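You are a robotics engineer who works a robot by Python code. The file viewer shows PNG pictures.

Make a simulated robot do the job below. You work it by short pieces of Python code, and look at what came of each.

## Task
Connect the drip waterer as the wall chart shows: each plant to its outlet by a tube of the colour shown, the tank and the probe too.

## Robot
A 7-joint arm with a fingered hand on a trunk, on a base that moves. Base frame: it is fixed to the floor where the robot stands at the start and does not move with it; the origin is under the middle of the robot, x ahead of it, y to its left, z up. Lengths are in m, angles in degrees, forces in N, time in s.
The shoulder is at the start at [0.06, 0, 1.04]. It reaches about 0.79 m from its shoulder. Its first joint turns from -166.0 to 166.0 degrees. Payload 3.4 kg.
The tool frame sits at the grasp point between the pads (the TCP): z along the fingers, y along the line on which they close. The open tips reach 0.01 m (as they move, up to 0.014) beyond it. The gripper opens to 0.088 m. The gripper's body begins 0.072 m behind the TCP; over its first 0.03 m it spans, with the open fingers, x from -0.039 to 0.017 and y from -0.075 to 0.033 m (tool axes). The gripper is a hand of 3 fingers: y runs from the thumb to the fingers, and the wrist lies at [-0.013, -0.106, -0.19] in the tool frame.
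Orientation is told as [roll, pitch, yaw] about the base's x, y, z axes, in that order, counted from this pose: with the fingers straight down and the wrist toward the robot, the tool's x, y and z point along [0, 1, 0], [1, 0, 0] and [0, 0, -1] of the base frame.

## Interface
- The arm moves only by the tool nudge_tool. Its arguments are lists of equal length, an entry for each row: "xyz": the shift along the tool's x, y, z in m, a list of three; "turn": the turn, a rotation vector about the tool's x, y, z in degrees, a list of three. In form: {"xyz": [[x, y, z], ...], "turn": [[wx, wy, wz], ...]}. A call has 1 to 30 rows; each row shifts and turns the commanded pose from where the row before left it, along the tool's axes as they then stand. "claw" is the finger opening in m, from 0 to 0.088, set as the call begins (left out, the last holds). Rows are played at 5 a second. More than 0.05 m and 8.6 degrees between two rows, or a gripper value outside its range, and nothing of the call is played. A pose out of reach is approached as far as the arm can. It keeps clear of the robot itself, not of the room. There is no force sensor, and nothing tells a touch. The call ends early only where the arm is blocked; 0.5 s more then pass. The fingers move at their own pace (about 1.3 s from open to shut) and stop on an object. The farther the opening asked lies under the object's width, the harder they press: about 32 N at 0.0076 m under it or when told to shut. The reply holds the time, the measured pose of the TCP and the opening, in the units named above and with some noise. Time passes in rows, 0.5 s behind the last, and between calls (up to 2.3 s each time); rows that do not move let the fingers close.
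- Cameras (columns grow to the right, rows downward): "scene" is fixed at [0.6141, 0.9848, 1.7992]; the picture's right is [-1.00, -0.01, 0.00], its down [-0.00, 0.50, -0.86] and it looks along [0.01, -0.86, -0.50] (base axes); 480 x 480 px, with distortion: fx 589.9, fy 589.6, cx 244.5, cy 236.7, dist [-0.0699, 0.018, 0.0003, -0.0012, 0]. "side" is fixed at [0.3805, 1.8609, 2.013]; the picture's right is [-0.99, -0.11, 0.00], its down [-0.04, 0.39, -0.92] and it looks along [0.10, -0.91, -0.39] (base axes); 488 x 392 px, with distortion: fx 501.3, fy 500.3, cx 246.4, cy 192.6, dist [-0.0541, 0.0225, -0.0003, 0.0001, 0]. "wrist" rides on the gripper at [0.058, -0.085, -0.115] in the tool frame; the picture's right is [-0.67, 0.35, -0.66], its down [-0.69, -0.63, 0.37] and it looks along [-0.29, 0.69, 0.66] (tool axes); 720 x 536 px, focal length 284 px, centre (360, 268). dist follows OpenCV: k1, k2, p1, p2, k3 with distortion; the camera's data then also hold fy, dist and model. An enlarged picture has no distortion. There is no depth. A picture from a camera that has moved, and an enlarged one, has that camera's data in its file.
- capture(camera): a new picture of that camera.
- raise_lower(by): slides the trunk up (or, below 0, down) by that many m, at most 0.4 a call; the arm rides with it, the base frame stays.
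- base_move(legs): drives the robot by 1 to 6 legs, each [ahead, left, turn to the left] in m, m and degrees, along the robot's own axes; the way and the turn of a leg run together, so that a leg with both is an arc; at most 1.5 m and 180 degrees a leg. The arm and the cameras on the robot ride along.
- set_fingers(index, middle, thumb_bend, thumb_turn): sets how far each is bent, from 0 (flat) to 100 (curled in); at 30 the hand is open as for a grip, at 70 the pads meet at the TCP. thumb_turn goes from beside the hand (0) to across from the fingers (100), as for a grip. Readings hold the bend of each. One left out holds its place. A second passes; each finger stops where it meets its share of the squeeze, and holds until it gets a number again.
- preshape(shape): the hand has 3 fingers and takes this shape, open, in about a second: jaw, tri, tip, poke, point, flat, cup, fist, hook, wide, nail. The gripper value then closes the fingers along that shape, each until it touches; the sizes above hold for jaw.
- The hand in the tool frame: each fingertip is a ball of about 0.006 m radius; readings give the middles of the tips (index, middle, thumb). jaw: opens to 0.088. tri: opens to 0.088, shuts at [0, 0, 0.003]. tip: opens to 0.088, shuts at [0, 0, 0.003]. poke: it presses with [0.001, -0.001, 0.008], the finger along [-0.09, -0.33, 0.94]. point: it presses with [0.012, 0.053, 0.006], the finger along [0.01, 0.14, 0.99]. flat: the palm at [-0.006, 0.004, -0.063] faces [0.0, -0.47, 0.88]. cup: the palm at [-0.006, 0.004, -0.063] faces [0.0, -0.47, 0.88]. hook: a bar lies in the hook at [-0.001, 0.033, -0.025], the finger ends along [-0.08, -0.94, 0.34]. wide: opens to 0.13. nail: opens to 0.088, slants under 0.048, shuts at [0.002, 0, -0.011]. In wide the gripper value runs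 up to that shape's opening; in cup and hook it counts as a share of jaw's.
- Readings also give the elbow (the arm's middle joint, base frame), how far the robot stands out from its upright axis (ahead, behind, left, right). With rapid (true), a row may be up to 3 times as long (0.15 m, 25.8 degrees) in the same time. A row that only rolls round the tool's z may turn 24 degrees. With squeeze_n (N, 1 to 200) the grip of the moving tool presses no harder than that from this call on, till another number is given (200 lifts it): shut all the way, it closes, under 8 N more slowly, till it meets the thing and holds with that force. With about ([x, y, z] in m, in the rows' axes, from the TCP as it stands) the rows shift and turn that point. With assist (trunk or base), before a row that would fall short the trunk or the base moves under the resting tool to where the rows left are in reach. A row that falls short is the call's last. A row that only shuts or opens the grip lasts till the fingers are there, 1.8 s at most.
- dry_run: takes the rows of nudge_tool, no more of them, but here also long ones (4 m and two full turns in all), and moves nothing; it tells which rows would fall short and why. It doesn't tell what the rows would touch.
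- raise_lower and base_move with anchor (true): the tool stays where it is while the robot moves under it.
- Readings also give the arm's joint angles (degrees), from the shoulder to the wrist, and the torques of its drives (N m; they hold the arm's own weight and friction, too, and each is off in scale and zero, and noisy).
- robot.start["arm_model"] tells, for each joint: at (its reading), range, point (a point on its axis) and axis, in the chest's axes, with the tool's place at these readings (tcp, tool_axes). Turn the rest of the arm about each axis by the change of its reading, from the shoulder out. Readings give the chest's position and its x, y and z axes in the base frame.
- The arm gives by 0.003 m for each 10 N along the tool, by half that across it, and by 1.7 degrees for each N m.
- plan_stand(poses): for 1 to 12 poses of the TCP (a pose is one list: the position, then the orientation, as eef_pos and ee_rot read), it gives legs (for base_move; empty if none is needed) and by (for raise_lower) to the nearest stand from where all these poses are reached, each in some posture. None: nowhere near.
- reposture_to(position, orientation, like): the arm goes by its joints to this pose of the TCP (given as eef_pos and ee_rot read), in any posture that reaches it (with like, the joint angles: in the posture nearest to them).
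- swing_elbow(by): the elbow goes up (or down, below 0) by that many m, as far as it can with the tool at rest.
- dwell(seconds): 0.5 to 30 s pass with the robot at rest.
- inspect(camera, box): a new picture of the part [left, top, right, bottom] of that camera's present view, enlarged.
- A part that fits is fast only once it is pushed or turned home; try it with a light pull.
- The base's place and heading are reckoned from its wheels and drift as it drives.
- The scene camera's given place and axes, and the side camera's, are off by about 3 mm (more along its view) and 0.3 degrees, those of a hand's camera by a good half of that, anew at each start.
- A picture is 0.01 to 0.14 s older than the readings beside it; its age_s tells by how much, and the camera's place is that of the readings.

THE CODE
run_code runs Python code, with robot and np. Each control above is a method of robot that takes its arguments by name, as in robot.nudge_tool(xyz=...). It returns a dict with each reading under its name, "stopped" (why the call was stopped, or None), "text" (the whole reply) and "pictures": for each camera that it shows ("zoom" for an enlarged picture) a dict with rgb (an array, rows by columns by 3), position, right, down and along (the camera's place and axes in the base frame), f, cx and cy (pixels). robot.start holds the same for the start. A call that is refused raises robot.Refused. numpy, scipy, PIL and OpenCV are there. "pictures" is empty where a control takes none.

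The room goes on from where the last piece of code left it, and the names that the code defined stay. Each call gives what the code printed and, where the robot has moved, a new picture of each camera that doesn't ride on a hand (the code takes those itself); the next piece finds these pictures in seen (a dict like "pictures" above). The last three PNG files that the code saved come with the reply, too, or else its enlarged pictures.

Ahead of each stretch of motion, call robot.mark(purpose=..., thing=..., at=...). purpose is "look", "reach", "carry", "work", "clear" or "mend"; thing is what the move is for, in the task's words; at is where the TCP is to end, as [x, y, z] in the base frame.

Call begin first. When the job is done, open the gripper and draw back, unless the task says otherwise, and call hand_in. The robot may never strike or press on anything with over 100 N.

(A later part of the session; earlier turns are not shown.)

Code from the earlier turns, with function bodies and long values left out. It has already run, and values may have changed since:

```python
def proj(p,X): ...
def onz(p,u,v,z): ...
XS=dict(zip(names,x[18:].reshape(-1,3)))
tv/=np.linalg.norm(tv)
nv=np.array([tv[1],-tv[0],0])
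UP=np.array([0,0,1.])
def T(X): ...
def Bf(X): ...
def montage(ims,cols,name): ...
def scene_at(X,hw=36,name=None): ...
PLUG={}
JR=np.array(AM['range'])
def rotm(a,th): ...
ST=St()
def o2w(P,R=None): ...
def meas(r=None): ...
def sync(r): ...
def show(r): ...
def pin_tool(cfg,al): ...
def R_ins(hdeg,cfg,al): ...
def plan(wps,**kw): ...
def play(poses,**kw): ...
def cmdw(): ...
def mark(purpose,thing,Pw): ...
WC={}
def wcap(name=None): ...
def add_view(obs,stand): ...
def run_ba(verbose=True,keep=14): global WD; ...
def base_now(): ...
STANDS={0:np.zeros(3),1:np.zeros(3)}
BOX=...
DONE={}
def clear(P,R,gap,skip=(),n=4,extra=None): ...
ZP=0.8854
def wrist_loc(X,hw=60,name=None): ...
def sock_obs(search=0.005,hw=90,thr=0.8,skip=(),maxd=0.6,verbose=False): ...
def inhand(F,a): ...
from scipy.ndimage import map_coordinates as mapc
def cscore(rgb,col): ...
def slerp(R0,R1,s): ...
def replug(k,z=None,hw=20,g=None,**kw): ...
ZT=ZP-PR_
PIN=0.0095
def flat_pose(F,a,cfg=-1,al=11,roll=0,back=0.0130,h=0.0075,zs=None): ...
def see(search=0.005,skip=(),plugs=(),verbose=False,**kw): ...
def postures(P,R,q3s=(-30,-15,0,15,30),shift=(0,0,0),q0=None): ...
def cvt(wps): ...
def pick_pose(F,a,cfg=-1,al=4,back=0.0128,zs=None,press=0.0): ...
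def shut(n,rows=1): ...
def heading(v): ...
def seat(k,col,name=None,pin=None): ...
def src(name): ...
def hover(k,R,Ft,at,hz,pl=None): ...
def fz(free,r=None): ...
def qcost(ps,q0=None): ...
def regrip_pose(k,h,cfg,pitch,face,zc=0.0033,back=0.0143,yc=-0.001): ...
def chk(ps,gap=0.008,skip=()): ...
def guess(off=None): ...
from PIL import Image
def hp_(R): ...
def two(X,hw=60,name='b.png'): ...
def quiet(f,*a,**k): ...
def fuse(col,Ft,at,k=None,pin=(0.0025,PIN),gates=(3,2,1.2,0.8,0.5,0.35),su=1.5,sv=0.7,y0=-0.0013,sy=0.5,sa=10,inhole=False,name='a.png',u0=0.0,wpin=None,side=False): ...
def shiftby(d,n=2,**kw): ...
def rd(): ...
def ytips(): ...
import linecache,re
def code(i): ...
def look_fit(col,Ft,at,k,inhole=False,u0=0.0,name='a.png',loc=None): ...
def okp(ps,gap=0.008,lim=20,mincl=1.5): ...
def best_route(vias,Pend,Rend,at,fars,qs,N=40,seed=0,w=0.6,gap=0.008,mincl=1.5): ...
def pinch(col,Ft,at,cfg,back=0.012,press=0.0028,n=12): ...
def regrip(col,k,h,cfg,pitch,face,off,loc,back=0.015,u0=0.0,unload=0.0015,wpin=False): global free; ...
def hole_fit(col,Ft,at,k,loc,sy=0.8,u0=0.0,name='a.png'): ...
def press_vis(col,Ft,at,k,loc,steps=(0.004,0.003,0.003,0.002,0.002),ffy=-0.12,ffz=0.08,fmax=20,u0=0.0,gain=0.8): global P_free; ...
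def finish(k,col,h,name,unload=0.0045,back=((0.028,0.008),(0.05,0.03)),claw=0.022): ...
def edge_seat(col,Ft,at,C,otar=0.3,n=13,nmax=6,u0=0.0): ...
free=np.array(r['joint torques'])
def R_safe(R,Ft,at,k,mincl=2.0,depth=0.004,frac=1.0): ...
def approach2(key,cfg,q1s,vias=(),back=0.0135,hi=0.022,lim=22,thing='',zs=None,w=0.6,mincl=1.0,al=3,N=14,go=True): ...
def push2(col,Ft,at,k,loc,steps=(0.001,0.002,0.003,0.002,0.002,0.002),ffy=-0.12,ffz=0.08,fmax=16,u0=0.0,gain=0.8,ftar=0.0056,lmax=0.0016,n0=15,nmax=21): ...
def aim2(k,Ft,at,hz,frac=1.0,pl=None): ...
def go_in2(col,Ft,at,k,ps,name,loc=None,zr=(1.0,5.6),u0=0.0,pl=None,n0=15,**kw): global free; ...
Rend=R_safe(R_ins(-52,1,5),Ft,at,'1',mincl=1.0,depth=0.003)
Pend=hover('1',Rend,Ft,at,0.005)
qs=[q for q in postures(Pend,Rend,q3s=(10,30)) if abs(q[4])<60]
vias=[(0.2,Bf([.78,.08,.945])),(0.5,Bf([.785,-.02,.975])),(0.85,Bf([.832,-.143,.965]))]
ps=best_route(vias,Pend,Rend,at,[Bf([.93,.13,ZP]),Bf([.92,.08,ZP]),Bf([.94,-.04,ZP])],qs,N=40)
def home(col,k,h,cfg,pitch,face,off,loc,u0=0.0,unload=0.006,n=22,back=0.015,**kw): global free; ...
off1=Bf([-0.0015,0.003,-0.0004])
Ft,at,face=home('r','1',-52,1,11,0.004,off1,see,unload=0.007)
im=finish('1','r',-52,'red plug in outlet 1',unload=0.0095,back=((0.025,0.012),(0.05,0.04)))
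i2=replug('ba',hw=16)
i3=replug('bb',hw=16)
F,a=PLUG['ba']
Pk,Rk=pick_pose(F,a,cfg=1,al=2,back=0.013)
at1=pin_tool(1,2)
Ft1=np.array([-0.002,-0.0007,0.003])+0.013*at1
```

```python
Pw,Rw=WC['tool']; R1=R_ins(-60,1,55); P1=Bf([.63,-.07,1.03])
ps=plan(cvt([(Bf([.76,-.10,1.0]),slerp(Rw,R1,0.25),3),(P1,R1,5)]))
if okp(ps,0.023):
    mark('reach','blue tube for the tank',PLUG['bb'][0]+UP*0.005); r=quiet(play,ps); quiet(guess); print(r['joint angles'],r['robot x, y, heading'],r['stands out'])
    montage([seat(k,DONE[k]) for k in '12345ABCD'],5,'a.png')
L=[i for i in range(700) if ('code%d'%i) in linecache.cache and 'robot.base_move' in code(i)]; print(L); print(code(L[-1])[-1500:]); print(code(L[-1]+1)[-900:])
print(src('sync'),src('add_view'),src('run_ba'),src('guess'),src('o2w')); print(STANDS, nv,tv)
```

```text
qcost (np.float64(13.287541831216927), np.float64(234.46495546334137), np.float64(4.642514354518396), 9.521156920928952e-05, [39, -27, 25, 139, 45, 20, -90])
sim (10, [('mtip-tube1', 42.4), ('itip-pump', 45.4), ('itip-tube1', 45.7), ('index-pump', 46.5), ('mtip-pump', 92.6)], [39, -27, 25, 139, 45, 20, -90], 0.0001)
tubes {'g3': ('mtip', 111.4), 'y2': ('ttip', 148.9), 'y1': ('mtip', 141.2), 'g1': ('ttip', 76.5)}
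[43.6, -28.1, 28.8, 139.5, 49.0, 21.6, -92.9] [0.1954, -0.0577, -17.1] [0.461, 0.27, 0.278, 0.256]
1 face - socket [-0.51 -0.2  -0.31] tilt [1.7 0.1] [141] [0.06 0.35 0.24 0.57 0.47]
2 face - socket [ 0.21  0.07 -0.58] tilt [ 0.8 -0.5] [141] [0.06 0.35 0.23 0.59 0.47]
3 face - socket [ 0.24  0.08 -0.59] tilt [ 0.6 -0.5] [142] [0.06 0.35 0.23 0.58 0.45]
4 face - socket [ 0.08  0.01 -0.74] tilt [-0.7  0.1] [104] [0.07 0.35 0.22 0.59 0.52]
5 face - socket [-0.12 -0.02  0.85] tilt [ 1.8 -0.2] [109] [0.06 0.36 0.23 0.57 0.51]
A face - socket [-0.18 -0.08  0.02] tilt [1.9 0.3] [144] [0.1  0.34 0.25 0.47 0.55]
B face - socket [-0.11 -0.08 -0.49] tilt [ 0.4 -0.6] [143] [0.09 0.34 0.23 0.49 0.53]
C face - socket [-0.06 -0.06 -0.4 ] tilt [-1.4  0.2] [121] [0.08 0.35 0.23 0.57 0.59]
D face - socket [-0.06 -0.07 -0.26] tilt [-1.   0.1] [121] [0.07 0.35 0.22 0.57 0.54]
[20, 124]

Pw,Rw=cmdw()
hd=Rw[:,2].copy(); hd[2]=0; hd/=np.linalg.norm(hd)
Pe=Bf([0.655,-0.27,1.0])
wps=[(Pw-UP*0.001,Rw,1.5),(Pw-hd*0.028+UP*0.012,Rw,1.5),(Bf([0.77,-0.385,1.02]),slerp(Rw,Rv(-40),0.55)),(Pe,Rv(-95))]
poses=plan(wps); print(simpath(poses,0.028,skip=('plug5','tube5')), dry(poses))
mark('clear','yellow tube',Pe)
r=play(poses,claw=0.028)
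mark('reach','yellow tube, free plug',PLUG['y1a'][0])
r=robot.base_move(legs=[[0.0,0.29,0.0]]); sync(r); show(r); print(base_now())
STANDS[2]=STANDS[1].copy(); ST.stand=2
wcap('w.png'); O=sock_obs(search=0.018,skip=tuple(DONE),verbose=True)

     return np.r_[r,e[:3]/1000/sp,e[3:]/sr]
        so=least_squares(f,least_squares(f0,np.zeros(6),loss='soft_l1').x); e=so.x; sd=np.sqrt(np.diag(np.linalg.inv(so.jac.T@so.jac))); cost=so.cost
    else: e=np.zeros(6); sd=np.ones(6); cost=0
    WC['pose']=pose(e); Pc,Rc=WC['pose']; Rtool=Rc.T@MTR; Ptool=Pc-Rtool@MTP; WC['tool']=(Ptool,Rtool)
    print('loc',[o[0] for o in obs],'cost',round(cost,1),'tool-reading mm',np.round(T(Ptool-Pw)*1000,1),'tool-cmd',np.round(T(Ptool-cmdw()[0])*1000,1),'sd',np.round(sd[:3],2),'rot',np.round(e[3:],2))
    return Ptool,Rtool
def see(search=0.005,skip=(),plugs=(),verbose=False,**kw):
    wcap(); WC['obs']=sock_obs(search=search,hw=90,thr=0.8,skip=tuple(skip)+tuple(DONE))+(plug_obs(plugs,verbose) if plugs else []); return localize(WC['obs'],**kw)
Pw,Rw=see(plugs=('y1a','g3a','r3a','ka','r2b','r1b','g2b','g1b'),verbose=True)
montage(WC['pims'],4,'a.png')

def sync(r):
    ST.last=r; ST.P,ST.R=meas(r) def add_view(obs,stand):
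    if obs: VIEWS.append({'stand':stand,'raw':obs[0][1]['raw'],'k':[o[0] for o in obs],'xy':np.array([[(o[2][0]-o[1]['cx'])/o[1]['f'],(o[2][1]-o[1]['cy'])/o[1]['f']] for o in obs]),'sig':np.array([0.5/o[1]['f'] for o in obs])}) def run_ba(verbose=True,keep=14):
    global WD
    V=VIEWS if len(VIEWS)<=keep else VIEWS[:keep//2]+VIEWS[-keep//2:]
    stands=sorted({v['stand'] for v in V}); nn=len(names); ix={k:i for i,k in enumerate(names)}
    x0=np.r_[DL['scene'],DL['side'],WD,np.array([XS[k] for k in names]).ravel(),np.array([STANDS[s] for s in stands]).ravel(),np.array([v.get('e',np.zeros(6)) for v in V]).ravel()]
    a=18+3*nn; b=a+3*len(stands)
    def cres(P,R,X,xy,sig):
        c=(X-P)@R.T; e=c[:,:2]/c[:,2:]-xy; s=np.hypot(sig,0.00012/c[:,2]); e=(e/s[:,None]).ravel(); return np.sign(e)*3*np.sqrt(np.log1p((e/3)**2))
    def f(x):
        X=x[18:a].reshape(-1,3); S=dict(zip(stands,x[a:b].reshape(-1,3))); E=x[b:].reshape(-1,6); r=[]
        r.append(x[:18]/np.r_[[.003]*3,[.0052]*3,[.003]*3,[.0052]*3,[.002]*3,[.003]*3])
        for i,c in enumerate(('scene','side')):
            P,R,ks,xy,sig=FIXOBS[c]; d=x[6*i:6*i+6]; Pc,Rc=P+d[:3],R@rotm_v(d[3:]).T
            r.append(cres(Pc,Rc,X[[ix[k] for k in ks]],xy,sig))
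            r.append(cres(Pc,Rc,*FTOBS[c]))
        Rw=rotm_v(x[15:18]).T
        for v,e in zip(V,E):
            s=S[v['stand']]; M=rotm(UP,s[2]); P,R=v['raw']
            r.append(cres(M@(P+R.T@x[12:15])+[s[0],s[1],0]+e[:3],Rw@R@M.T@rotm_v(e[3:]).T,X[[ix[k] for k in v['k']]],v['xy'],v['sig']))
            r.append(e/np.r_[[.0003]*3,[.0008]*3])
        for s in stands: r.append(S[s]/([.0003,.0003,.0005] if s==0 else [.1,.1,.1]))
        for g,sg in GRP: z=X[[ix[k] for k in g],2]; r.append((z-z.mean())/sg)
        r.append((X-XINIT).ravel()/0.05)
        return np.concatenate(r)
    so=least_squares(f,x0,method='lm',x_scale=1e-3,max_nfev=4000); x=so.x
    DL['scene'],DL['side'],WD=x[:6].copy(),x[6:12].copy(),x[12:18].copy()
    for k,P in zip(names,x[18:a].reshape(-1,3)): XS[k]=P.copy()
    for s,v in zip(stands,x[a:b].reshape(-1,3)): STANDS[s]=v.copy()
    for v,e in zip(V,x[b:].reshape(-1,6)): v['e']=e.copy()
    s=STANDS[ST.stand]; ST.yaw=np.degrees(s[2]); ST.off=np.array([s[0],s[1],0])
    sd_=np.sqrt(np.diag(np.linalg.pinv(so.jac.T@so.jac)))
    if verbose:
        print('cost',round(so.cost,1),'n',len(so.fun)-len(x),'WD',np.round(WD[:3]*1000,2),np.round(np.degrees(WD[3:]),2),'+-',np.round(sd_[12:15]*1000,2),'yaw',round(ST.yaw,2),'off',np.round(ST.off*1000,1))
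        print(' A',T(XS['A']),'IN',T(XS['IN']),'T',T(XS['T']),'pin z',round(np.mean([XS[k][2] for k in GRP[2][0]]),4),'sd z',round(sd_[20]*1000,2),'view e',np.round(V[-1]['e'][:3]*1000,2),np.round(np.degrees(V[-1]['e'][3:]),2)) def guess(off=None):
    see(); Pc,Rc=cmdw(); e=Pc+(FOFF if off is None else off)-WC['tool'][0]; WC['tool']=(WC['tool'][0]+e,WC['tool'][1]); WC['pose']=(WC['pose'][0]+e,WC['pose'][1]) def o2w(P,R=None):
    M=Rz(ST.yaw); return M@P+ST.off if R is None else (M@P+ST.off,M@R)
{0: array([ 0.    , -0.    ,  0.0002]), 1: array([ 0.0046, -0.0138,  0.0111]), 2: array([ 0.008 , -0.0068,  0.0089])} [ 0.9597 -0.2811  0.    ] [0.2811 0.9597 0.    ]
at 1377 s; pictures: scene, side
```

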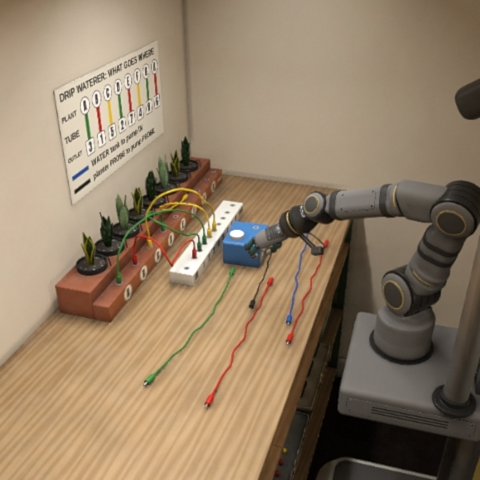

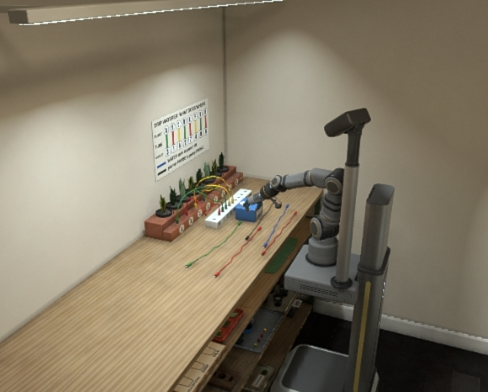

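```python
print(base_now()); b=np.array(ST.last['robot x, y, heading']); Bw=T(o2w(np.array([b[0],b[1],0.]))); hb=b[2]+ST.yaw; print(Bw,hb)
dv=Bf([0.214,-0.45,0])-Bf([Bw[0],Bw[1],0]); fwd=np.array([np.cos(np.radians(hb)),np.sin(np.radians(hb)),0]); leg=[float(dv@fwd),float(dv@np.cross(UP,fwd)),0.0]; print(leg)
mark('reach','blue tube for the tank',PLUG['bb'][0]+UP*0.005)
r=robot.base_move(legs=[leg]); sync(r); show(r); print(base_now())
STANDS[3]=STANDS[2].copy(); ST.stand=3; XS0={k:v.copy() for k,v in XS.items()}
wcap('a.png'); O=sock_obs(search=0.02,skip=tuple(DONE),verbose=True); print([o[0] for o in O])
if len(O)>=4:
    add_view(O,3); run_ba(); print({k:np.round(T(XS[k]-XS0[k])*1000,1).tolist() for k in XS}); see(); print(base_now())
```

```text
(array([ 0.2133, -0.0029]), np.float64(-0.11), np.float64(1.0443))
[ 0.2133 -0.0029  0.    ] -16.587223818956083
[0.0027542720415103315, -0.4471195301827249, 0.0]
t 1380.0 stopped None TCP(dtz) [ 0.6317 -0.5025  1.0315] off cmd mm [0. 0. 0.] deg [0. 0. 0.] gap 0.0231
  q [43.6, -27.9, 28.8, 139.3, 48.9, 21.6, -92.9] tq [0.6, -1.64, -0.51, -7.04, 0.05, -0.49, 0.09] elbow [ 0.2164 -0.3578  1.2874] tips [[0.004, 0.0172, 0.0034], [-0.0088, 0.0172, 0.0038], [0.0005, -0.0179, 0.0024]] [60.0, 60.0, 60.0, 100.0]
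(array([ 0.2138, -0.4388]), np.float64(-0.21), np.float64(1.0441))
T 0.22 (0.94, array([ 0.2, 13.1,  0. ]), 3.22)
8 0.375 (0.95, array([-0.3, 13.4,  0. ]), 3.13)
PR 0.385 (0.94, array([-0.3, 13.4,  0. ]), 2.15)
7 0.368 (0.96, array([-0.4, 13.2,  0. ]), 3.09)
6 0.361 (0.94, array([-0.4, 13.1,  0. ]), 3.16)
F 0.499 (0.96, array([-1.1, 13.2,  0. ]), 2.97)
E 0.481 (0.96, array([-1.6, 12.4,  0. ]), 2.89)
G 0.517 None
H 0.535 None
PP 0.548 None
['T', '8', 'PR', '7', '6', 'F', 'E']
cost 32.4 n 266 WD [-1.44  1.05 -1.02] [-0.04  0.07  0.12] +- [0.41 0.92 0.54] yaw 0.61 off [  2.5 -20.5   0. ]
 A [0.9827 0.0203 0.9299] IN [ 0.8477 -0.1083  0.9197] T [ 0.7133 -0.316   0.9547] pin z 0.8852 sd z 0.39 view e [ 0.   -0.    0.12] [ 0.   -0.03  0.  ]
{'A': [0.0, -0.3, -0.1], 'B': [0.0, -0.3, -0.1], 'C': [0.0, -0.3, -0.1], 'D': [-0.0, -0.4, -0.1], 'E': [0.0, -0.4, -0.1], 'F': [-0.1, -0.3, -0.1], 'G': [-0.1, -0.3, -0.1], 'H': [-0.1, -0.3, -0.1], 'PP': [-0.1, -0.4, -0.1], 'IN': [-0.0, -0.3, -0.1], '1': [-0.0, -0.3, -0.1], '2': [-0.0, -0.3, -0.1], '3': [-0.0, -0.3, -0.1], '4': [-0.0, -0.3, -0.1], '5': [-0.1, -0.3, -0.1], '6': [-0.1, -0.3, -0.1], '7': [-0.1, -0.3, -0.1], '8': [-0.1, -0.3, -0.1], 'PR': [-0.1, -0.3, -0.1], 'T': [-0.1, -0.3, -0.1], 'g1a': [0.0, -0.2, -0.1], 'g2a': [0.0, -0.2, -0.1], 'r1a': [0.0, -0.2, -0.1], 'r2a': [0.0, -0.2, -0.1], 'y1a': [-0.0, -0.2, -0.1], 'g3a': [-0.0, -0.2, -0.1], 'r3a': [-0.1, -0.2, -0.1], 'ba': [-0.1, -0.2, -0.1], 'ka': [-0.1, -0.3, -0.1], 'py1a': [0.0, 0.0, 0.0], 'pg3a': [0.0, 0.0, 0.0], 'pr3a': [0.0, 0.0, 0.0], 'pka': [0.0, 0.0, 0.0], 'pr2b': [0.0, 0.0, 0.0], 'pr1b': [0.0, 0.0, 0.0], 'pg2b': [0.0, 0.0, 0.0], 'pg1b': [0.0, 0.0, 0.0], 'py2a': [0.0, 0.0, 0.0], 'pba': [0.0, 0.0, 0.0], 'pg3b': [0.0, 0.0, 0.0], 'pg1a': [0.0, 0.0, 0.0], 'pg2a': [0.0, 0.0, 0.0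], 'pr1a': [0.0, 0.0, 0.0]}
loc ['T', '8', 'PR', '7', '6', 'F', 'E'] cost 0.5 tool-reading mm [-1.  -1.8 -0. ] tool-cmd [-1.  -1.8 -0. ] sd [0.32 0.36 0.36] rot [ 0.03 -0.06 -0.  ]
(array([ 0.2131, -0.4532]), np.float64(-0.12), np.float64(1.0441))
at 1380 s; pictures: scene, side, a.png
```

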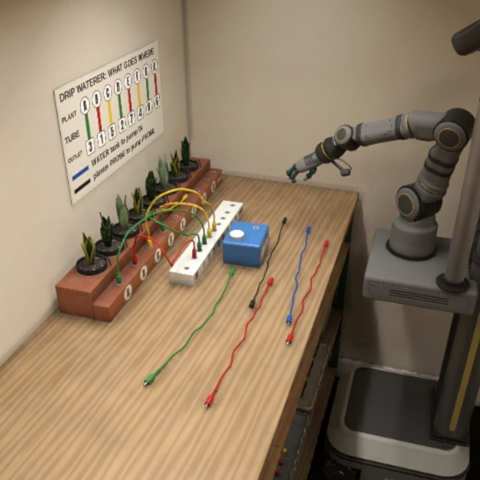

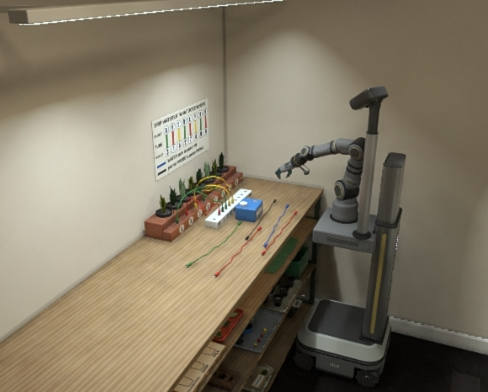

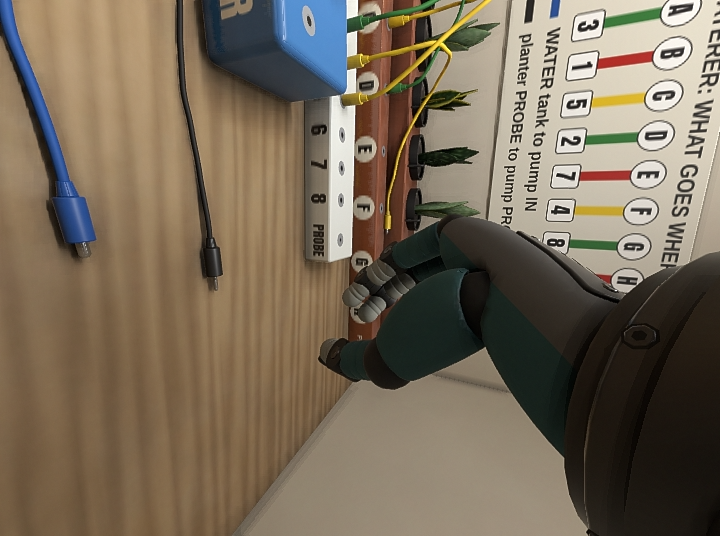

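```python
FOFF=Bf([-0.001,-0.001,-0.0003])
def pair_postures(key,cfg,k,h,pitch=4,back=0.013,q3s=(-30,0,30)):
    F,a=PLUG[key]; Pk,Rk=pick_pose(F,a,cfg=cfg,al=2,back=back); q0=np.array(ST.last['joint angles']); P,R=regrip_pose(k,h,cfg,pitch,0.012); C=[]
    A=postures(Pk+UP*0.022,Rk,q3s=q3s); B=postures(P,R,q3s=q3s); pen=lambda q:4*np.maximum(0,15-np.minimum(q-JR[:,0],JR[:,1]-q)).sum()
    for qa in A:
        for qb in B: C.append((0.35*np.abs(qa-q0).sum()+np.abs(qb-qa).sum()+pen(qa)+pen(qb)+0.3*(abs(qa[2])+abs(qb[2])),qa,qb))
    C.sort(key=lambda x:x[0]); print(len(A),len(B),[(round(c),np.round(x).astype(int).tolist(),np.round(y).astype(int).tolist()) for c,x,y in C[:3]]); return C
def take(key,cfg,C,name,vias=(),back=0.013,n=13,zs=None,N=16,al=2):
    q1s=[C[0][1]]+[c[1] for c in C[1:6] if 1<np.abs(c[1]-C[0][1]).max()<60][:1]
    r=approach2(key,cfg,q1s,vias=vias,thing=name,N=N,back=back,al=al,zs=zs)
    if not r or WC['ne'][0]<50: return None
    Ft,at=inhand(*PLUG[key]); Ft,at,z,al_=pinch(key[0],Ft,at,cfg,back=back,n=n)
    return (Ft,at,z) if WC['ne'][0]>38 else None
def route_to(k,h,cfg,Ft,at,vias,fars,qb,N=36,pl=None):
    Rend=R_safe(R_ins(h,cfg,4),Ft,at,k,mincl=1.0,depth=0.003); Pend=hover(k,Rend,Ft,at,0.005,pl); qs=sorted(postures(Pend,Rend,q3s=(qb[2],qb[2]+15,qb[2]-15),q0=qb),key=lambda q:np.abs(q-qb).sum())[:3]; qs=[q for q in qs if np.abs(q-qb).max()<70]
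    print('tilt at end',np.round(np.degrees(T(Rend@at)[:2]),1),hp_(Rend),clear(Pend-UP*0.01,Rend,0.008,n=3)); return best_route(vias,Pend,Rend,at,fars,qs,N=N) if qs else None
montage([replug(k,hw=16) for k in ('bb','ba','kb','ka','r3b','r2b')],3,'c.png')
C=pair_postures('bb',1,'T',50); g=take('bb',1,C,'blue plug for the tank')
if g and 1.8<g[2]<5.3:
    Ft,at,z=g; Pw,Rw=WC['tool']; mark('carry','blue plug for the tank',XS['T']+UP*0.02)
    ps=route_to('T',50,1,Ft,at,[(0.2,Bf([.605,-.53,.925])),(0.45,Bf([.645,-.49,.975])),(0.85,Bf([.705,-.345,1.0]))],[Bf([.55,-.1,ZP])]*3,C[0][2])
    if ps: Ft,at,face=go_in2('b',Ft,at,'T',ps,'blue plug into the tank'); two(XS['T']+UP*0.015,14,'b.png')
```

```text
bb [ 0.5858 -0.4791  0.8852] yaw -83.9 pitch -0.7 [110] 10.6
ba [0.5399 0.0003 0.8855] yaw 95.5 pitch 0.3 [114] 9.5
kb [ 0.6705 -0.5147  0.8853] yaw -86.0 pitch -0.6 [98] 13.0
ka [ 0.645  -0.034   0.8854] yaw 93.1 pitch 0.1 [83] 8.4
r3b [ 0.5171 -0.4112  0.8853] yaw -90.2 pitch -0.5 [110] 6.3
r2b [ 0.6266 -0.1703  0.8854] yaw -90.8 pitch -0.2 [112] 7.7
1 6 [(454, [-26, 29, -30, 101, 6, 89, 167], [11, 38, 0, 104, 81, 93, 130]), (470, [-26, 29, -30, 101, 6, 89, 167], [-14, 42, -30, 104, 95, 107, 130]), (512, [-26, 29, -30, 101, 6, 89, 167], [36, 42, 30, 104, 67, 79, 134])]
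qcost (np.float64(7.878072709661275), np.float64(648.0851127810151), np.float64(21.6), 8.365253768786482e-06, [123, -63, 99, 101, 38, 102, 136])
sim (43, [('mtip-table', 23.2), ('mid-table', 28.6), ('palm-table', 92.5), ('flange-tank', 97.0), ('index-tank', 126.7)], [123, -63, 99, 101, 38, 102, 136], 0.0)
tubes {'g3': ('wrist', 224.8), 'y2': ('wrist', 200.1), 'y1': ('wrist', 176.0), 'g1': ('wrist', 262.7)}
None [122.9, -63.1, 99.2, 100.5, 38.1, 102.5, 136.4]
[ 0.5854 -0.4787  0.8855] head -84.7 slope 1.7 [115, 103] 12.6 [0.04 0.09 0.07 0.44 0.21]
[10.4  0.6 26.8] [0.998 0.009 0.067]
down [ 0.5841 -0.4677  0.8895] [-0.4 -1.1  1.8] None
  t 1396.0 z 5.33 al 0.1 ay 0.01 face x 9.5 out [1.4 2.5 2.9] n [64] gap 0.0085
at 1396 s; pictures: scene, side, c.png, a.png
```

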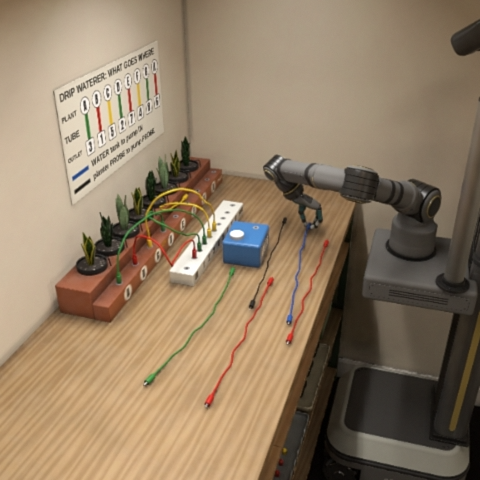

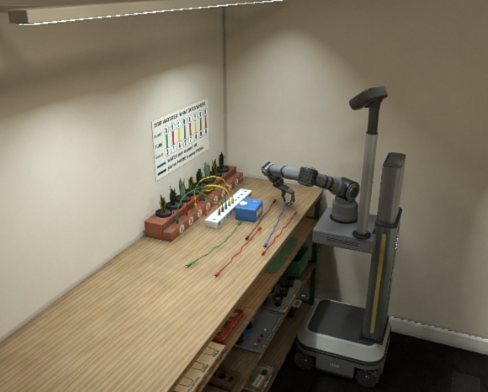

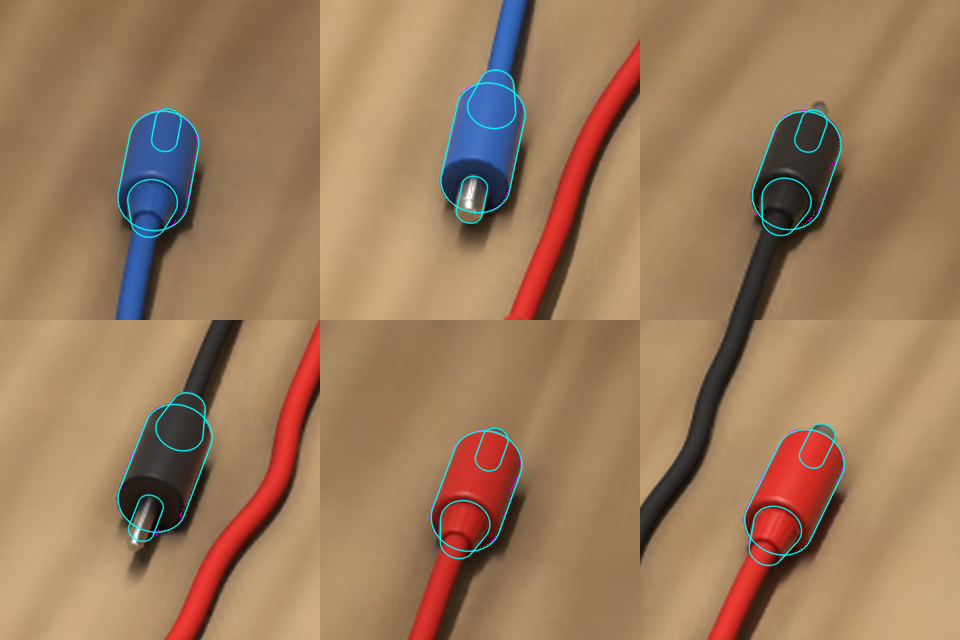

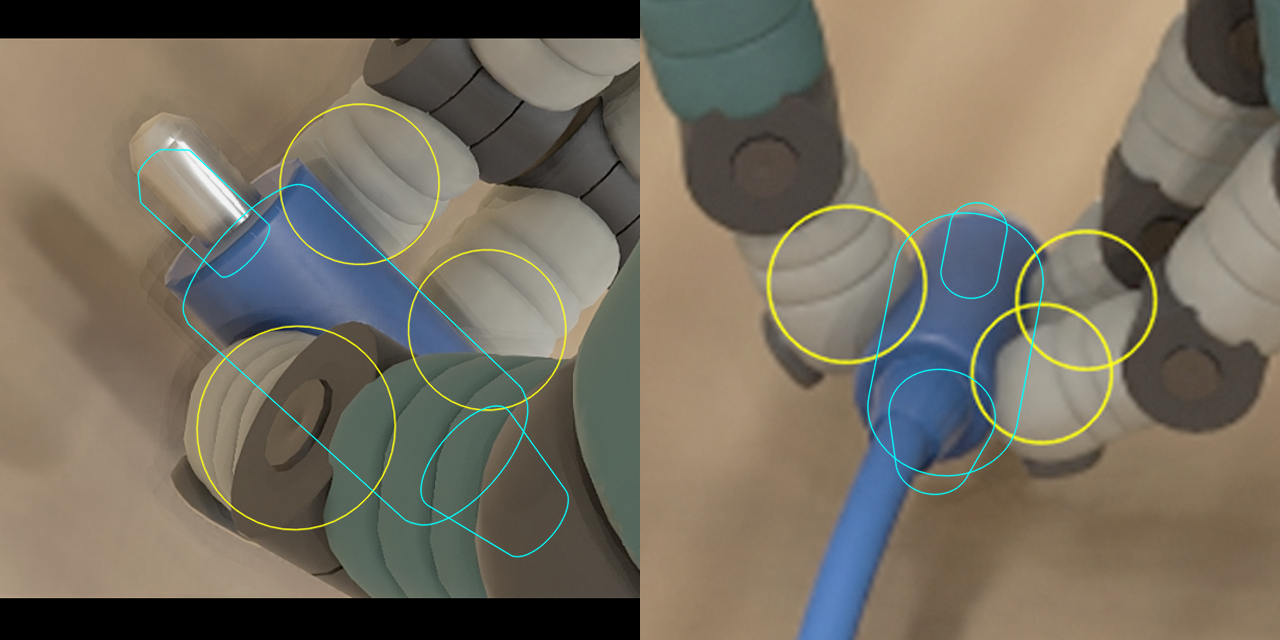

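```python
def refit(col,cfg,loc=None,k=None,back=0.013,z0=0.004,name='a.png'):
    quiet(loc or guess); T0=(WC['tool'],WC['pose']); best=None
    for al0,ay0,b_ in ((2,0,0),(2,0.1,0),(2,-0.1,0),(8,0.06,0.002),(-4,0.06,0.002),(2,0,0.002)):
        WC['tool'],WC['pose']=T0; a0=pin_tool(cfg,al0)+np.array([0,ay0,0]); a0/=np.linalg.norm(a0); f0=np.array([-0.002,-0.0008,z0])+(back+b_)*a0
        f1,b1=quiet(fuse,col,f0,a0,y0=ytips(),gates=(2.5,2,1.5,1.2,0.8,0.5,0.35),sv=1.5,k=k); s_=sum(WC['ne'])-2*WC['so'].cost
        print('   ',WC['ne'],round(WC['so'].cost,1),np.round((f1-0.012*b1)*1000,1),np.round(b1,3))
        if best is None or s_>best[0]: best=(s_,f1,b1)
    WC['tool'],WC['pose']=T0; return fuse(col,best[1],best[2],y0=ytips(),gates=(1.2,0.8,0.5,0.35),sv=1.5,k=k,name=name)
Ft,at=refit('b',1); show(ST.last); print(src('edges')); print(src('cscore')); print(src('elbow_up'))
wz=wrist_loc(WC['tool'][0]+WC['tool'][1]@Ft,50); s=cscore(wz['rgb'],'b'); Image.fromarray(np.hstack([np.asarray(wz['rgb']),np.dstack([np.uint8(np.clip(128+s*1200,0,255))]*3)])).save('b.png')
```

```text
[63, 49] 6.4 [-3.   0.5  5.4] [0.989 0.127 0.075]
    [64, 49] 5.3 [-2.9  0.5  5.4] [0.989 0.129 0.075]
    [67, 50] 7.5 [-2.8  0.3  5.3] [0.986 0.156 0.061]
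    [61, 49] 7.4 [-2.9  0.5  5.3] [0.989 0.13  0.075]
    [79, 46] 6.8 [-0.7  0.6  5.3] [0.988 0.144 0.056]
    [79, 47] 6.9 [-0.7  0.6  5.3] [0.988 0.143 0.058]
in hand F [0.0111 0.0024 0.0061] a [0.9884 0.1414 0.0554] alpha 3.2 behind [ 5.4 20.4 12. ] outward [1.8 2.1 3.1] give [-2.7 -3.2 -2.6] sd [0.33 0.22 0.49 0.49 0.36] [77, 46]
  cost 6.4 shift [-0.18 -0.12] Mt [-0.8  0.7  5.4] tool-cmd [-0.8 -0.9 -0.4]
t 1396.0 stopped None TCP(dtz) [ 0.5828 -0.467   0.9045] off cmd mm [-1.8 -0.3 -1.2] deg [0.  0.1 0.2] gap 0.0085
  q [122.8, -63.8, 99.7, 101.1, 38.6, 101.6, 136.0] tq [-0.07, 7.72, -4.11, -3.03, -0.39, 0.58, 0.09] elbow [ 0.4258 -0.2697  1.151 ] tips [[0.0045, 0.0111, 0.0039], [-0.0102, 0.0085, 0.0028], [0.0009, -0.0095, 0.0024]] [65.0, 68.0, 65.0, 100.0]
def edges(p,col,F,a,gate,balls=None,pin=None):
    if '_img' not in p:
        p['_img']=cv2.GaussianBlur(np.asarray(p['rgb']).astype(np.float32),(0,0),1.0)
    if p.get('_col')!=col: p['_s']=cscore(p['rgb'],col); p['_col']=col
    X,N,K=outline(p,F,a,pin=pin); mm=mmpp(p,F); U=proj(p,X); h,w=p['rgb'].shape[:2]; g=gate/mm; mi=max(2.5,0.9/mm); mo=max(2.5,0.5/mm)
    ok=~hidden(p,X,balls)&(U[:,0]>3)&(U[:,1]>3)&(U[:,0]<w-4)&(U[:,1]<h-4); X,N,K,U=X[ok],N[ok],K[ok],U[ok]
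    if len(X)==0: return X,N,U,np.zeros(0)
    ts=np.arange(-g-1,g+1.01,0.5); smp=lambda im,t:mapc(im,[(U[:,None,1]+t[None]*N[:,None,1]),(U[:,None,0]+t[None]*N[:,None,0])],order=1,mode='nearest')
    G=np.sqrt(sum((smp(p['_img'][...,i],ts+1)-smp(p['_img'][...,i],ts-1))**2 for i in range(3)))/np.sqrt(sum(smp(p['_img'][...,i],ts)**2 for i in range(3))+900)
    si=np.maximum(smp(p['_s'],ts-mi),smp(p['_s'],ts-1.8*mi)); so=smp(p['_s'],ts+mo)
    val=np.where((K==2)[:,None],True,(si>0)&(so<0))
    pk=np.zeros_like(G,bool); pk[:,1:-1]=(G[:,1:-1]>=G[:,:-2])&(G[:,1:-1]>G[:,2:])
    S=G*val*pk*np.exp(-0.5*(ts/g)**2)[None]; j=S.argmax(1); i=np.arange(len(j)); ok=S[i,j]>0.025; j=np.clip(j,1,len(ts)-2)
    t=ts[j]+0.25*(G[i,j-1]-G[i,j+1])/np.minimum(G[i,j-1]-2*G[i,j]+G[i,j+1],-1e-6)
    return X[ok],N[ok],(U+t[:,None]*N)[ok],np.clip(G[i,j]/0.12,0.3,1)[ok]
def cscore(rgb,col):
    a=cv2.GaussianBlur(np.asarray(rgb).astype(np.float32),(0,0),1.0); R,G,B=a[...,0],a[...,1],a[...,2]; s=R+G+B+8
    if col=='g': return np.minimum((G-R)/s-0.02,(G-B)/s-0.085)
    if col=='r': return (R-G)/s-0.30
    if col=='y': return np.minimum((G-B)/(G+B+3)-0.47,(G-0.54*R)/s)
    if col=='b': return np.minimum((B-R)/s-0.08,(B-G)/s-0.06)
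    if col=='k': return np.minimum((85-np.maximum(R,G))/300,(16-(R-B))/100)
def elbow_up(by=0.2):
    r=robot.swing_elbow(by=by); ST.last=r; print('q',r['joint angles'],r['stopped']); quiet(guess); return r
at 1396 s; pictures: a.png, b.png
```

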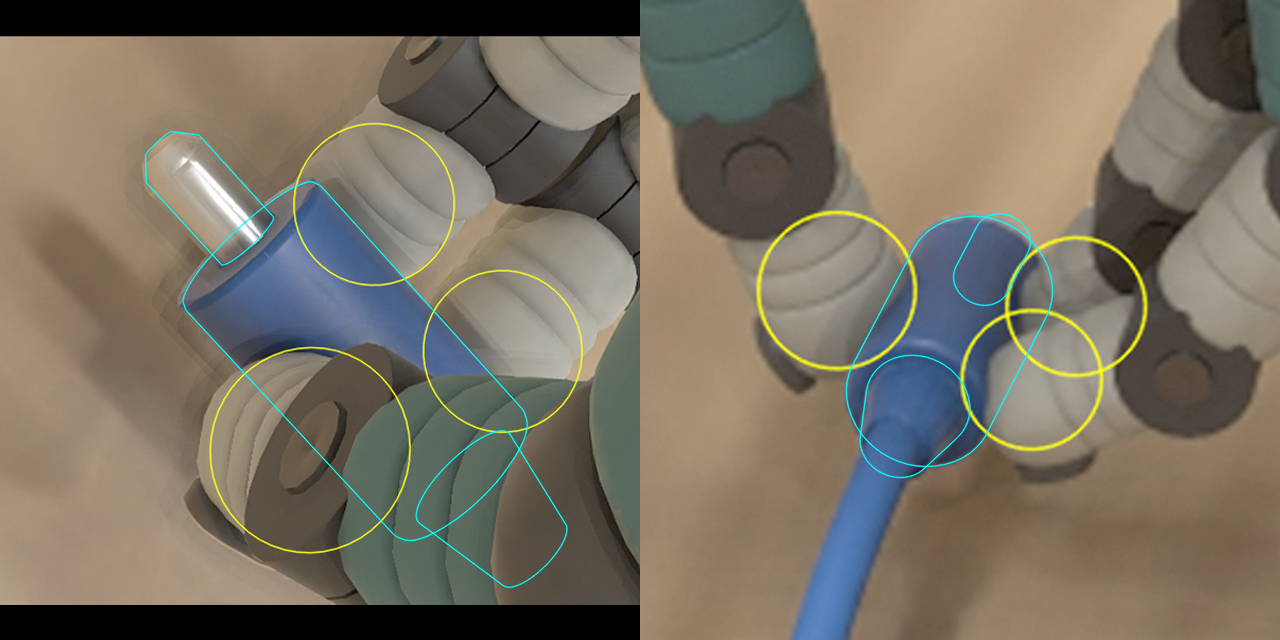

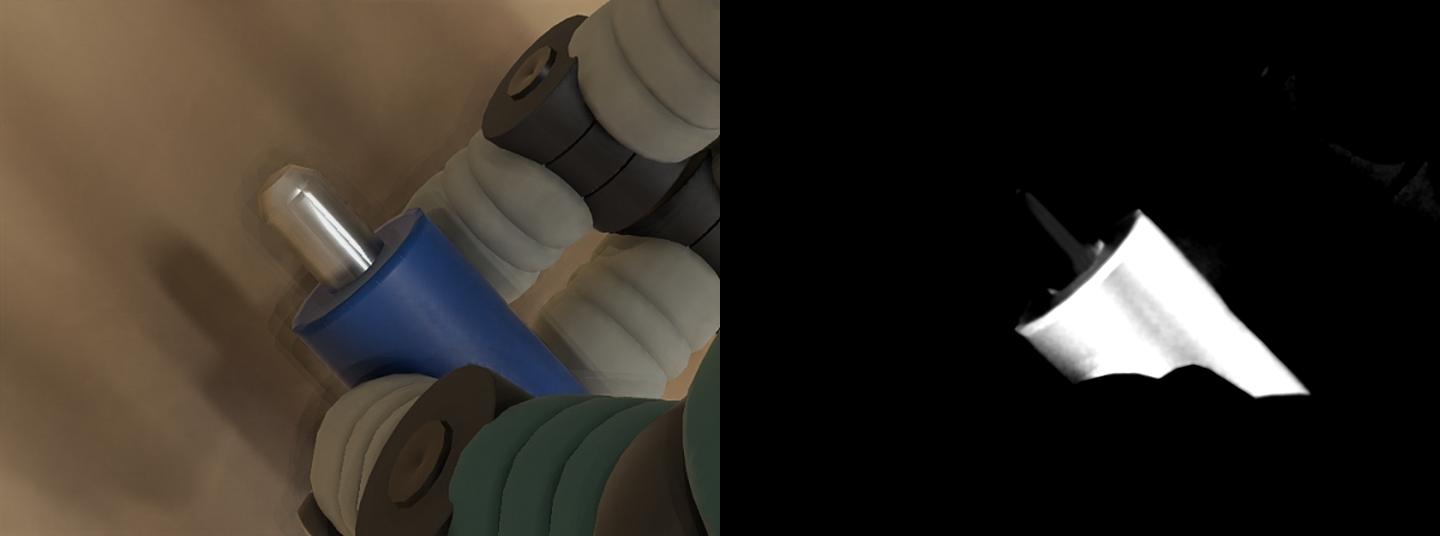

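```python
print(JR.tolist())
p=scene_at(Bf([.68,-.28,.9]),26); s=cscore(p['rgb'],'b'); E=[]
for t_ in np.arange(-.33,-.222,0.012):
    ds=np.arange(.66,.69,0.0002); U=np.array([proj(p,Bf([d_,t_,ZT+0.003])) for d_ in ds]); v=mapc(s,[U[:,1],U[:,0]],order=1); j=np.argmax(v>0); E.append((t_,ds[j]-0.00035))
E=np.array(E); cf=np.polyfit(E[:,0],E[:,1],1); print(np.round(E[:,1],4),cf,np.std(E[:,1]-np.polyval(cf,E[:,0])))
def near(q,q0):
    q=np.array(q,float)
    if q[1]*q0[1]<0 and abs((q[0]-q0[0]+180)%360-180)>90: q[0]+=180; q[1]*=-1; q[2]+=180; q[[0,2]]=(q[[0,2]]+180)%360-180
    return q
def grip_check(col,Ft,at,name='a.png',k=None):
    quiet(guess); tp=np.array(ST.last['fingertips']); sg=np.sign(at[0]); ay=(tp[0,1]-tp[1,1])/0.0143*sg*0.8; T0=(WC['tool'],WC['pose']); best=None
    for db in ((0,) if col!='b' else (0,0.0015)):
        WC['tool'],WC['pose']=T0; M=Ft-0.012*at; a0=at.copy(); a0[1]=0.5*(a0[1]+ay); a0/=np.linalg.norm(a0)
        F2,a2=quiet(fuse,col,M+(0.012+db)*a0,a0,k=k,name=name,gates=(2.5,2,1.2,0.8,0.5,0.35),y0=ytips(),sv=1.5); s_=sum(WC['ne'])-2*WC['so'].cost
        if best is None or s_>best[0]: best=(s_,F2,a2,WC['tool'],WC['pose'],WC['ne'])
    _,F2,a2,WC['tool'],WC['pose'],WC['ne']=best; M=F2-0.012*a2; e=np.cross(a2,[0,1,0.]); e/=np.linalg.norm(e); e*=np.sign(e[2])
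    z=(M[2]+(-0.001-M[0])*a2[2]/a2[0])*1000; al=np.degrees(np.arctan2(a2[2],abs(a2[0]))); print('  t',ST.last['clock'],'z',round(z,2),'al',round(al,1),'ay',round(a2[1],2),'face x',round(F2[0]*1000,1),'out',np.round((F2-tp)@e*1000,1),'n',WC['ne'],'gap',ST.last['finger_gap']); return F2,a2,z,al
def edge_pose3(C,ae,cfg,al,roll,Ft,at,dz):
    """plug parallel to the edge ae whatever its sideways lean in the grip"""
    R=flat_pose(C,ae,cfg,al,roll)[1]; R=rotm(UP,np.radians(heading(ae)-heading(R@at)))@R; return C+UP*dz-R@(Ft-0.012*at),R
if abs(np.polyval(cf,-.3)-.672)<0.006 and np.std(E[:,1]-np.polyval(cf,E[:,0]))<0.001:
    aeT=Bf([-cf[0],-1,0]); aeT/=np.linalg.norm(aeT); CeT=Bf([np.polyval(cf,-.31)+0.0045,-.31,.9547+.0065]); Pe,Re=edge_pose3(CeT,aeT,1,4,-10,Ft,at,0.005); Pw,Rw=WC['tool']
    ps=plan(cvt([(Bf([.60,-.52,.925]),Rw,4),(Bf([.64,-.47,.975]),slerp(Rw,Re,0.5),4),(Pe+UP*0.015+Bf([0,-.03,0]),Re,5),(Pe,Re,2.5)]))
    if okp(ps): mark('carry','blue plug for the tank',Pe); r=quiet(play,ps); Ft,at=edge_seat('b',Ft,at,CeT,otar=1.0,n=13,zlim=3.8); two(Bf([.66,-.3,.94]),48,'c.png'); print(ST.last['joint angles'])
```

```text
[[-164.0, 164.0], [-84.0, 118.0], [-147.0, 147.0], [2.0, 147.0], [-164.0, 164.0], [-115.0, 115.0], [-172.0, 172.0]]
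[0.6597 0.6597 0.6597 0.6597 0.6597 0.6864 0.6832 0.6798 0.677 ] [0.2836 0.7494] 0.006916926813491603
at 1396 s; pictures: 6382_zoom.png
```

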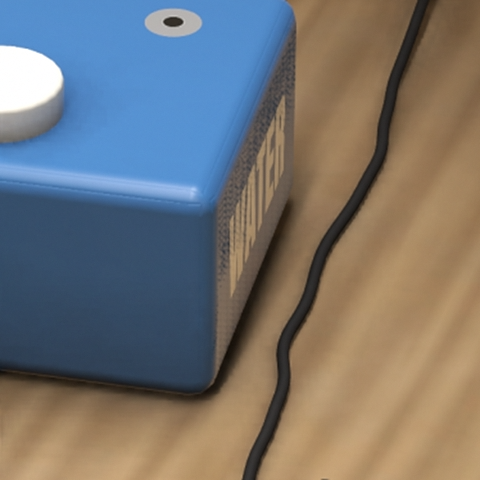

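```python
E1=np.array([T(onz(p,u,v,ZT+0.003)) for u,v in ((219,378),(290,207))]); E2=np.array([T(onz(p,u,v,0.9505)) for u,v in ((217,207),(295,30))]); print(E1,E2)
EE=np.vstack([E1,E2]); cf=np.polyfit(EE[:,1],EE[:,0],1); print(cf,EE[:,0]-np.polyval(cf,EE[:,1]))
if abs(np.polyval(cf,-.3)-.672)<0.012 and np.std(EE[:,0]-np.polyval(cf,EE[:,1]))<0.0015:
    aeT=Bf([-cf[0],-1,0]); aeT/=np.linalg.norm(aeT); CeT=Bf([np.polyval(cf,-.31)+0.0045,-.31,.9547+.0065]); Pe,Re=edge_pose3(CeT,aeT,1,4,-10,Ft,at,0.005); Pw,Rw=WC['tool']
    ps=plan(cvt([(Bf([.60,-.52,.925]),Rw,4),(Bf([.64,-.47,.975]),slerp(Rw,Re,0.5),4),(Pe+UP*0.015+Bf([0,-.03,0]),Re,5),(Pe,Re,2.5)]))
    if okp(ps): mark('carry','blue plug for the tank',Pe); r=quiet(play,ps); Ft,at=edge_seat('b',Ft,at,CeT,otar=1.0,n=13,zlim=3.8); two(Bf([.66,-.3,.94]),48,'c.png'); print(ST.last['joint angles'])
```

```text
[[ 0.6736 -0.2302  0.8819]
 [ 0.6785 -0.3337  0.8819]] [[ 0.6717 -0.2183  0.9505]
 [ 0.6766 -0.3286  0.9505]]
[-0.0471  0.662 ] [ 0.0008  0.0007 -0.0006 -0.0008]
qcost (np.float64(4.930647662695776), np.float64(142.653530394806), np.float64(101.6), 0.002030687477842277, [125, -62, 106, 63, 47, 115, 164])
sim (17, [('mtip-tank', 5.2), ('itip-tank', 6.2), ('ttip-tank', 8.7), ('mid-tank', 12.1), ('mtip-table', 19.1)], [125, -62, 106, 63, 47, 115, 164], 0.001)
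tubes {'g3': ('flange', 141.8), 'y2': ('flange', 139.7), 'y1': ('wrist', 100.3), 'g1': ('flange', 166.7)}
at 1396 s; pictures: none, as the robot has not moved
```

```python
Pw,Rw=WC['tool']; sol=None
for roll,t_,yw in ((-10,-.322,0),(-10,-.322,-4),(-9,-.325,-5),(-8,-.325,-5),(-8,-.325,-8),(-7,-.325,-8)):
    CeT=Bf([np.polyval(cf,t_)+0.0043,t_,.9547+.0065]); Pe,Re=edge_pose3(CeT,rotm(UP,np.radians(yw))@aeT,1,4,roll,Ft,at,0.005)
    ps=plan(cvt([(Bf([.60,-.52,.925]),Rw,4),(Bf([.64,-.47,.975]),slerp(Rw,Re,0.5),4),(Pe+UP*0.012+Bf([0,-.03,0]),Re,5),(Pe,Re,2.5)])); q=qcost(ps); print(roll,t_,yw,round(q[3],4),q[4])
    if q[3]<0.0005 and q[4][5]<=114: sol=ps; break
if sol and okp(sol):
    mark('carry','blue plug for the tank',Pe); r=quiet(play,sol); Ft,at=edge_seat('b',Ft,at,CeT,otar=1.0,n=13,zlim=3.8); two(Bf([.66,-.3,.94]),48,'c.png'); print(ST.last['joint angles'])
    q0=np.array(ST.last['joint angles'])
    for h in (20,30,40):
        P,R=regrip_pose('T',h,1,5,0.006); print(h,clear(P,R,0.008,n=3),[np.round(near(q,q0)).astype(int).tolist() for q in postures(P,R,q3s=(-75,-55)) if q[5]>0])
```

```text
-10 -0.322 0 0.0012 [125, -63, 104, 65, 48, 115, 161]
-10 -0.322 -4 0.0017 [126, -62, 106, 64, 48, 115, 166]
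-9 -0.325 -5 0.0023 [128, -60, 109, 63, 45, 115, 168]
-8 -0.325 -5 0.0033 [130, -59, 113, 61, 43, 115, 170]
-8 -0.325 -8 0.0033 [131, -59, 113, 61, 44, 115, 172]
-7 -0.325 -8 0.0082 [132, -59, 115, 60, 43, 115, 172]
at 1396 s; pictures: none, as the robot has not moved
```

```python
sol=None
for roll,t_,yw in ((-11,-.322,3),(-12,-.322,3),(-12,-.322,6),(-13,-.322,6),(-14,-.322,6),(-12,-.322,3)):
    CeT=Bf([np.polyval(cf,t_)+0.0043,t_,.9547+.0065]); Pe,Re=edge_pose3(CeT,rotm(UP,np.radians(yw))@aeT,1,4,roll,Ft,at,0.005)
    ps=plan(cvt([(Bf([.60,-.52,.925]),Rw,4),(Bf([.64,-.47,.975]),slerp(Rw,Re,0.6),4),(Pe+UP*0.012+Bf([0,-.03,0]),Re,5),(Pe,Re,2.5)])); q=qcost(ps); print(roll,t_,yw,round(q[3],4),q[4]); sol=ps
    if q[3]<0.0005: break
chk(sol,0.008)
mark('carry','blue plug for the tank',Pe); r=quiet(play,sol); print(r['stopped'],r['joint angles']); Ft,at=edge_seat('b',Ft,at,CeT,otar=1.0,n=13,zlim=3.8); two(Bf([.66,-.3,.94]),48,'c.png')
q0=np.array(ST.last['joint angles'])
for h in (20,30,40):
    P,R=regrip_pose('T',h,1,5,0.006); print(h,clear(P,R,0.008,n=3),[np.round(near(q,q0)).astype(int).tolist() for q in postures(P,R,q3s=(-75,-55)) if q[5]>0])
```

```text
-11 -0.322 3 0.0001 [123, -64, 100, 66, 49, 114, 157]
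qcost (np.float64(4.0569049822475165), np.float64(131.065544384085), np.float64(101.6), 6.784330835018144e-05, [123, -64, 100, 66, 49, 114, 157])
sim (17, [('mtip-tank', 5.0), ('itip-tank', 6.0), ('ttip-tank', 8.9), ('mid-tank', 11.8), ('mtip-table', 19.1)], [123, -64, 100, 66, 49, 114, 157], 0.0001)
tubes {'g3': ('flange', 147.7), 'y2': ('thumb', 142.2), 'y1': ('wrist', 107.5), 'g1': ('flange', 173.9)}
None [123.1, -64.5, 99.5, 66.3, 49.4, 114.8, 156.7]
  t 1399.9 z 4.88 al -0.4 ay 0.03 face x 11.4 out [0.8 2.1 2.5] n [64, 12] gap 0.0084
  to edge [ 0.4 -0.5 -6.8] [54, 10]
  t 1401.9 z 1.72 al 4.2 ay 0.03 face x 10.8 out [-0.6 -0.7 -1. ] n [93, 32] gap 0.0086
  pressed 0.005 [ 0.6801 -0.3235  0.9618]
  t 1404.2 z 2.2 al 4.2 ay 0.08 face x 8.9 out [-1.7 -1.1  0.6] n [66, 29] gap 0.0067
  mean out -0.4
20 [('index-tank', 6.0), ('itip-tank', 7.2), ('thumb-tank', 9.7)] [[133, -39, 125, 131, 129, 97, 130]]
30 [('index-tank', 6.0), ('itip-tank', 7.2), ('thumb-tank', 9.7)] [[139, -44, 125, 123, 122, 106, 132]]
40 [('index-tank', 6.1), ('itip-tank', 7.2), ('thumb-tank', 9.7)] [[143, -50, 125, 114, 116, 115, 133]]
at 1404 s; pictures: scene, side, b.png, a.png, c.png
```

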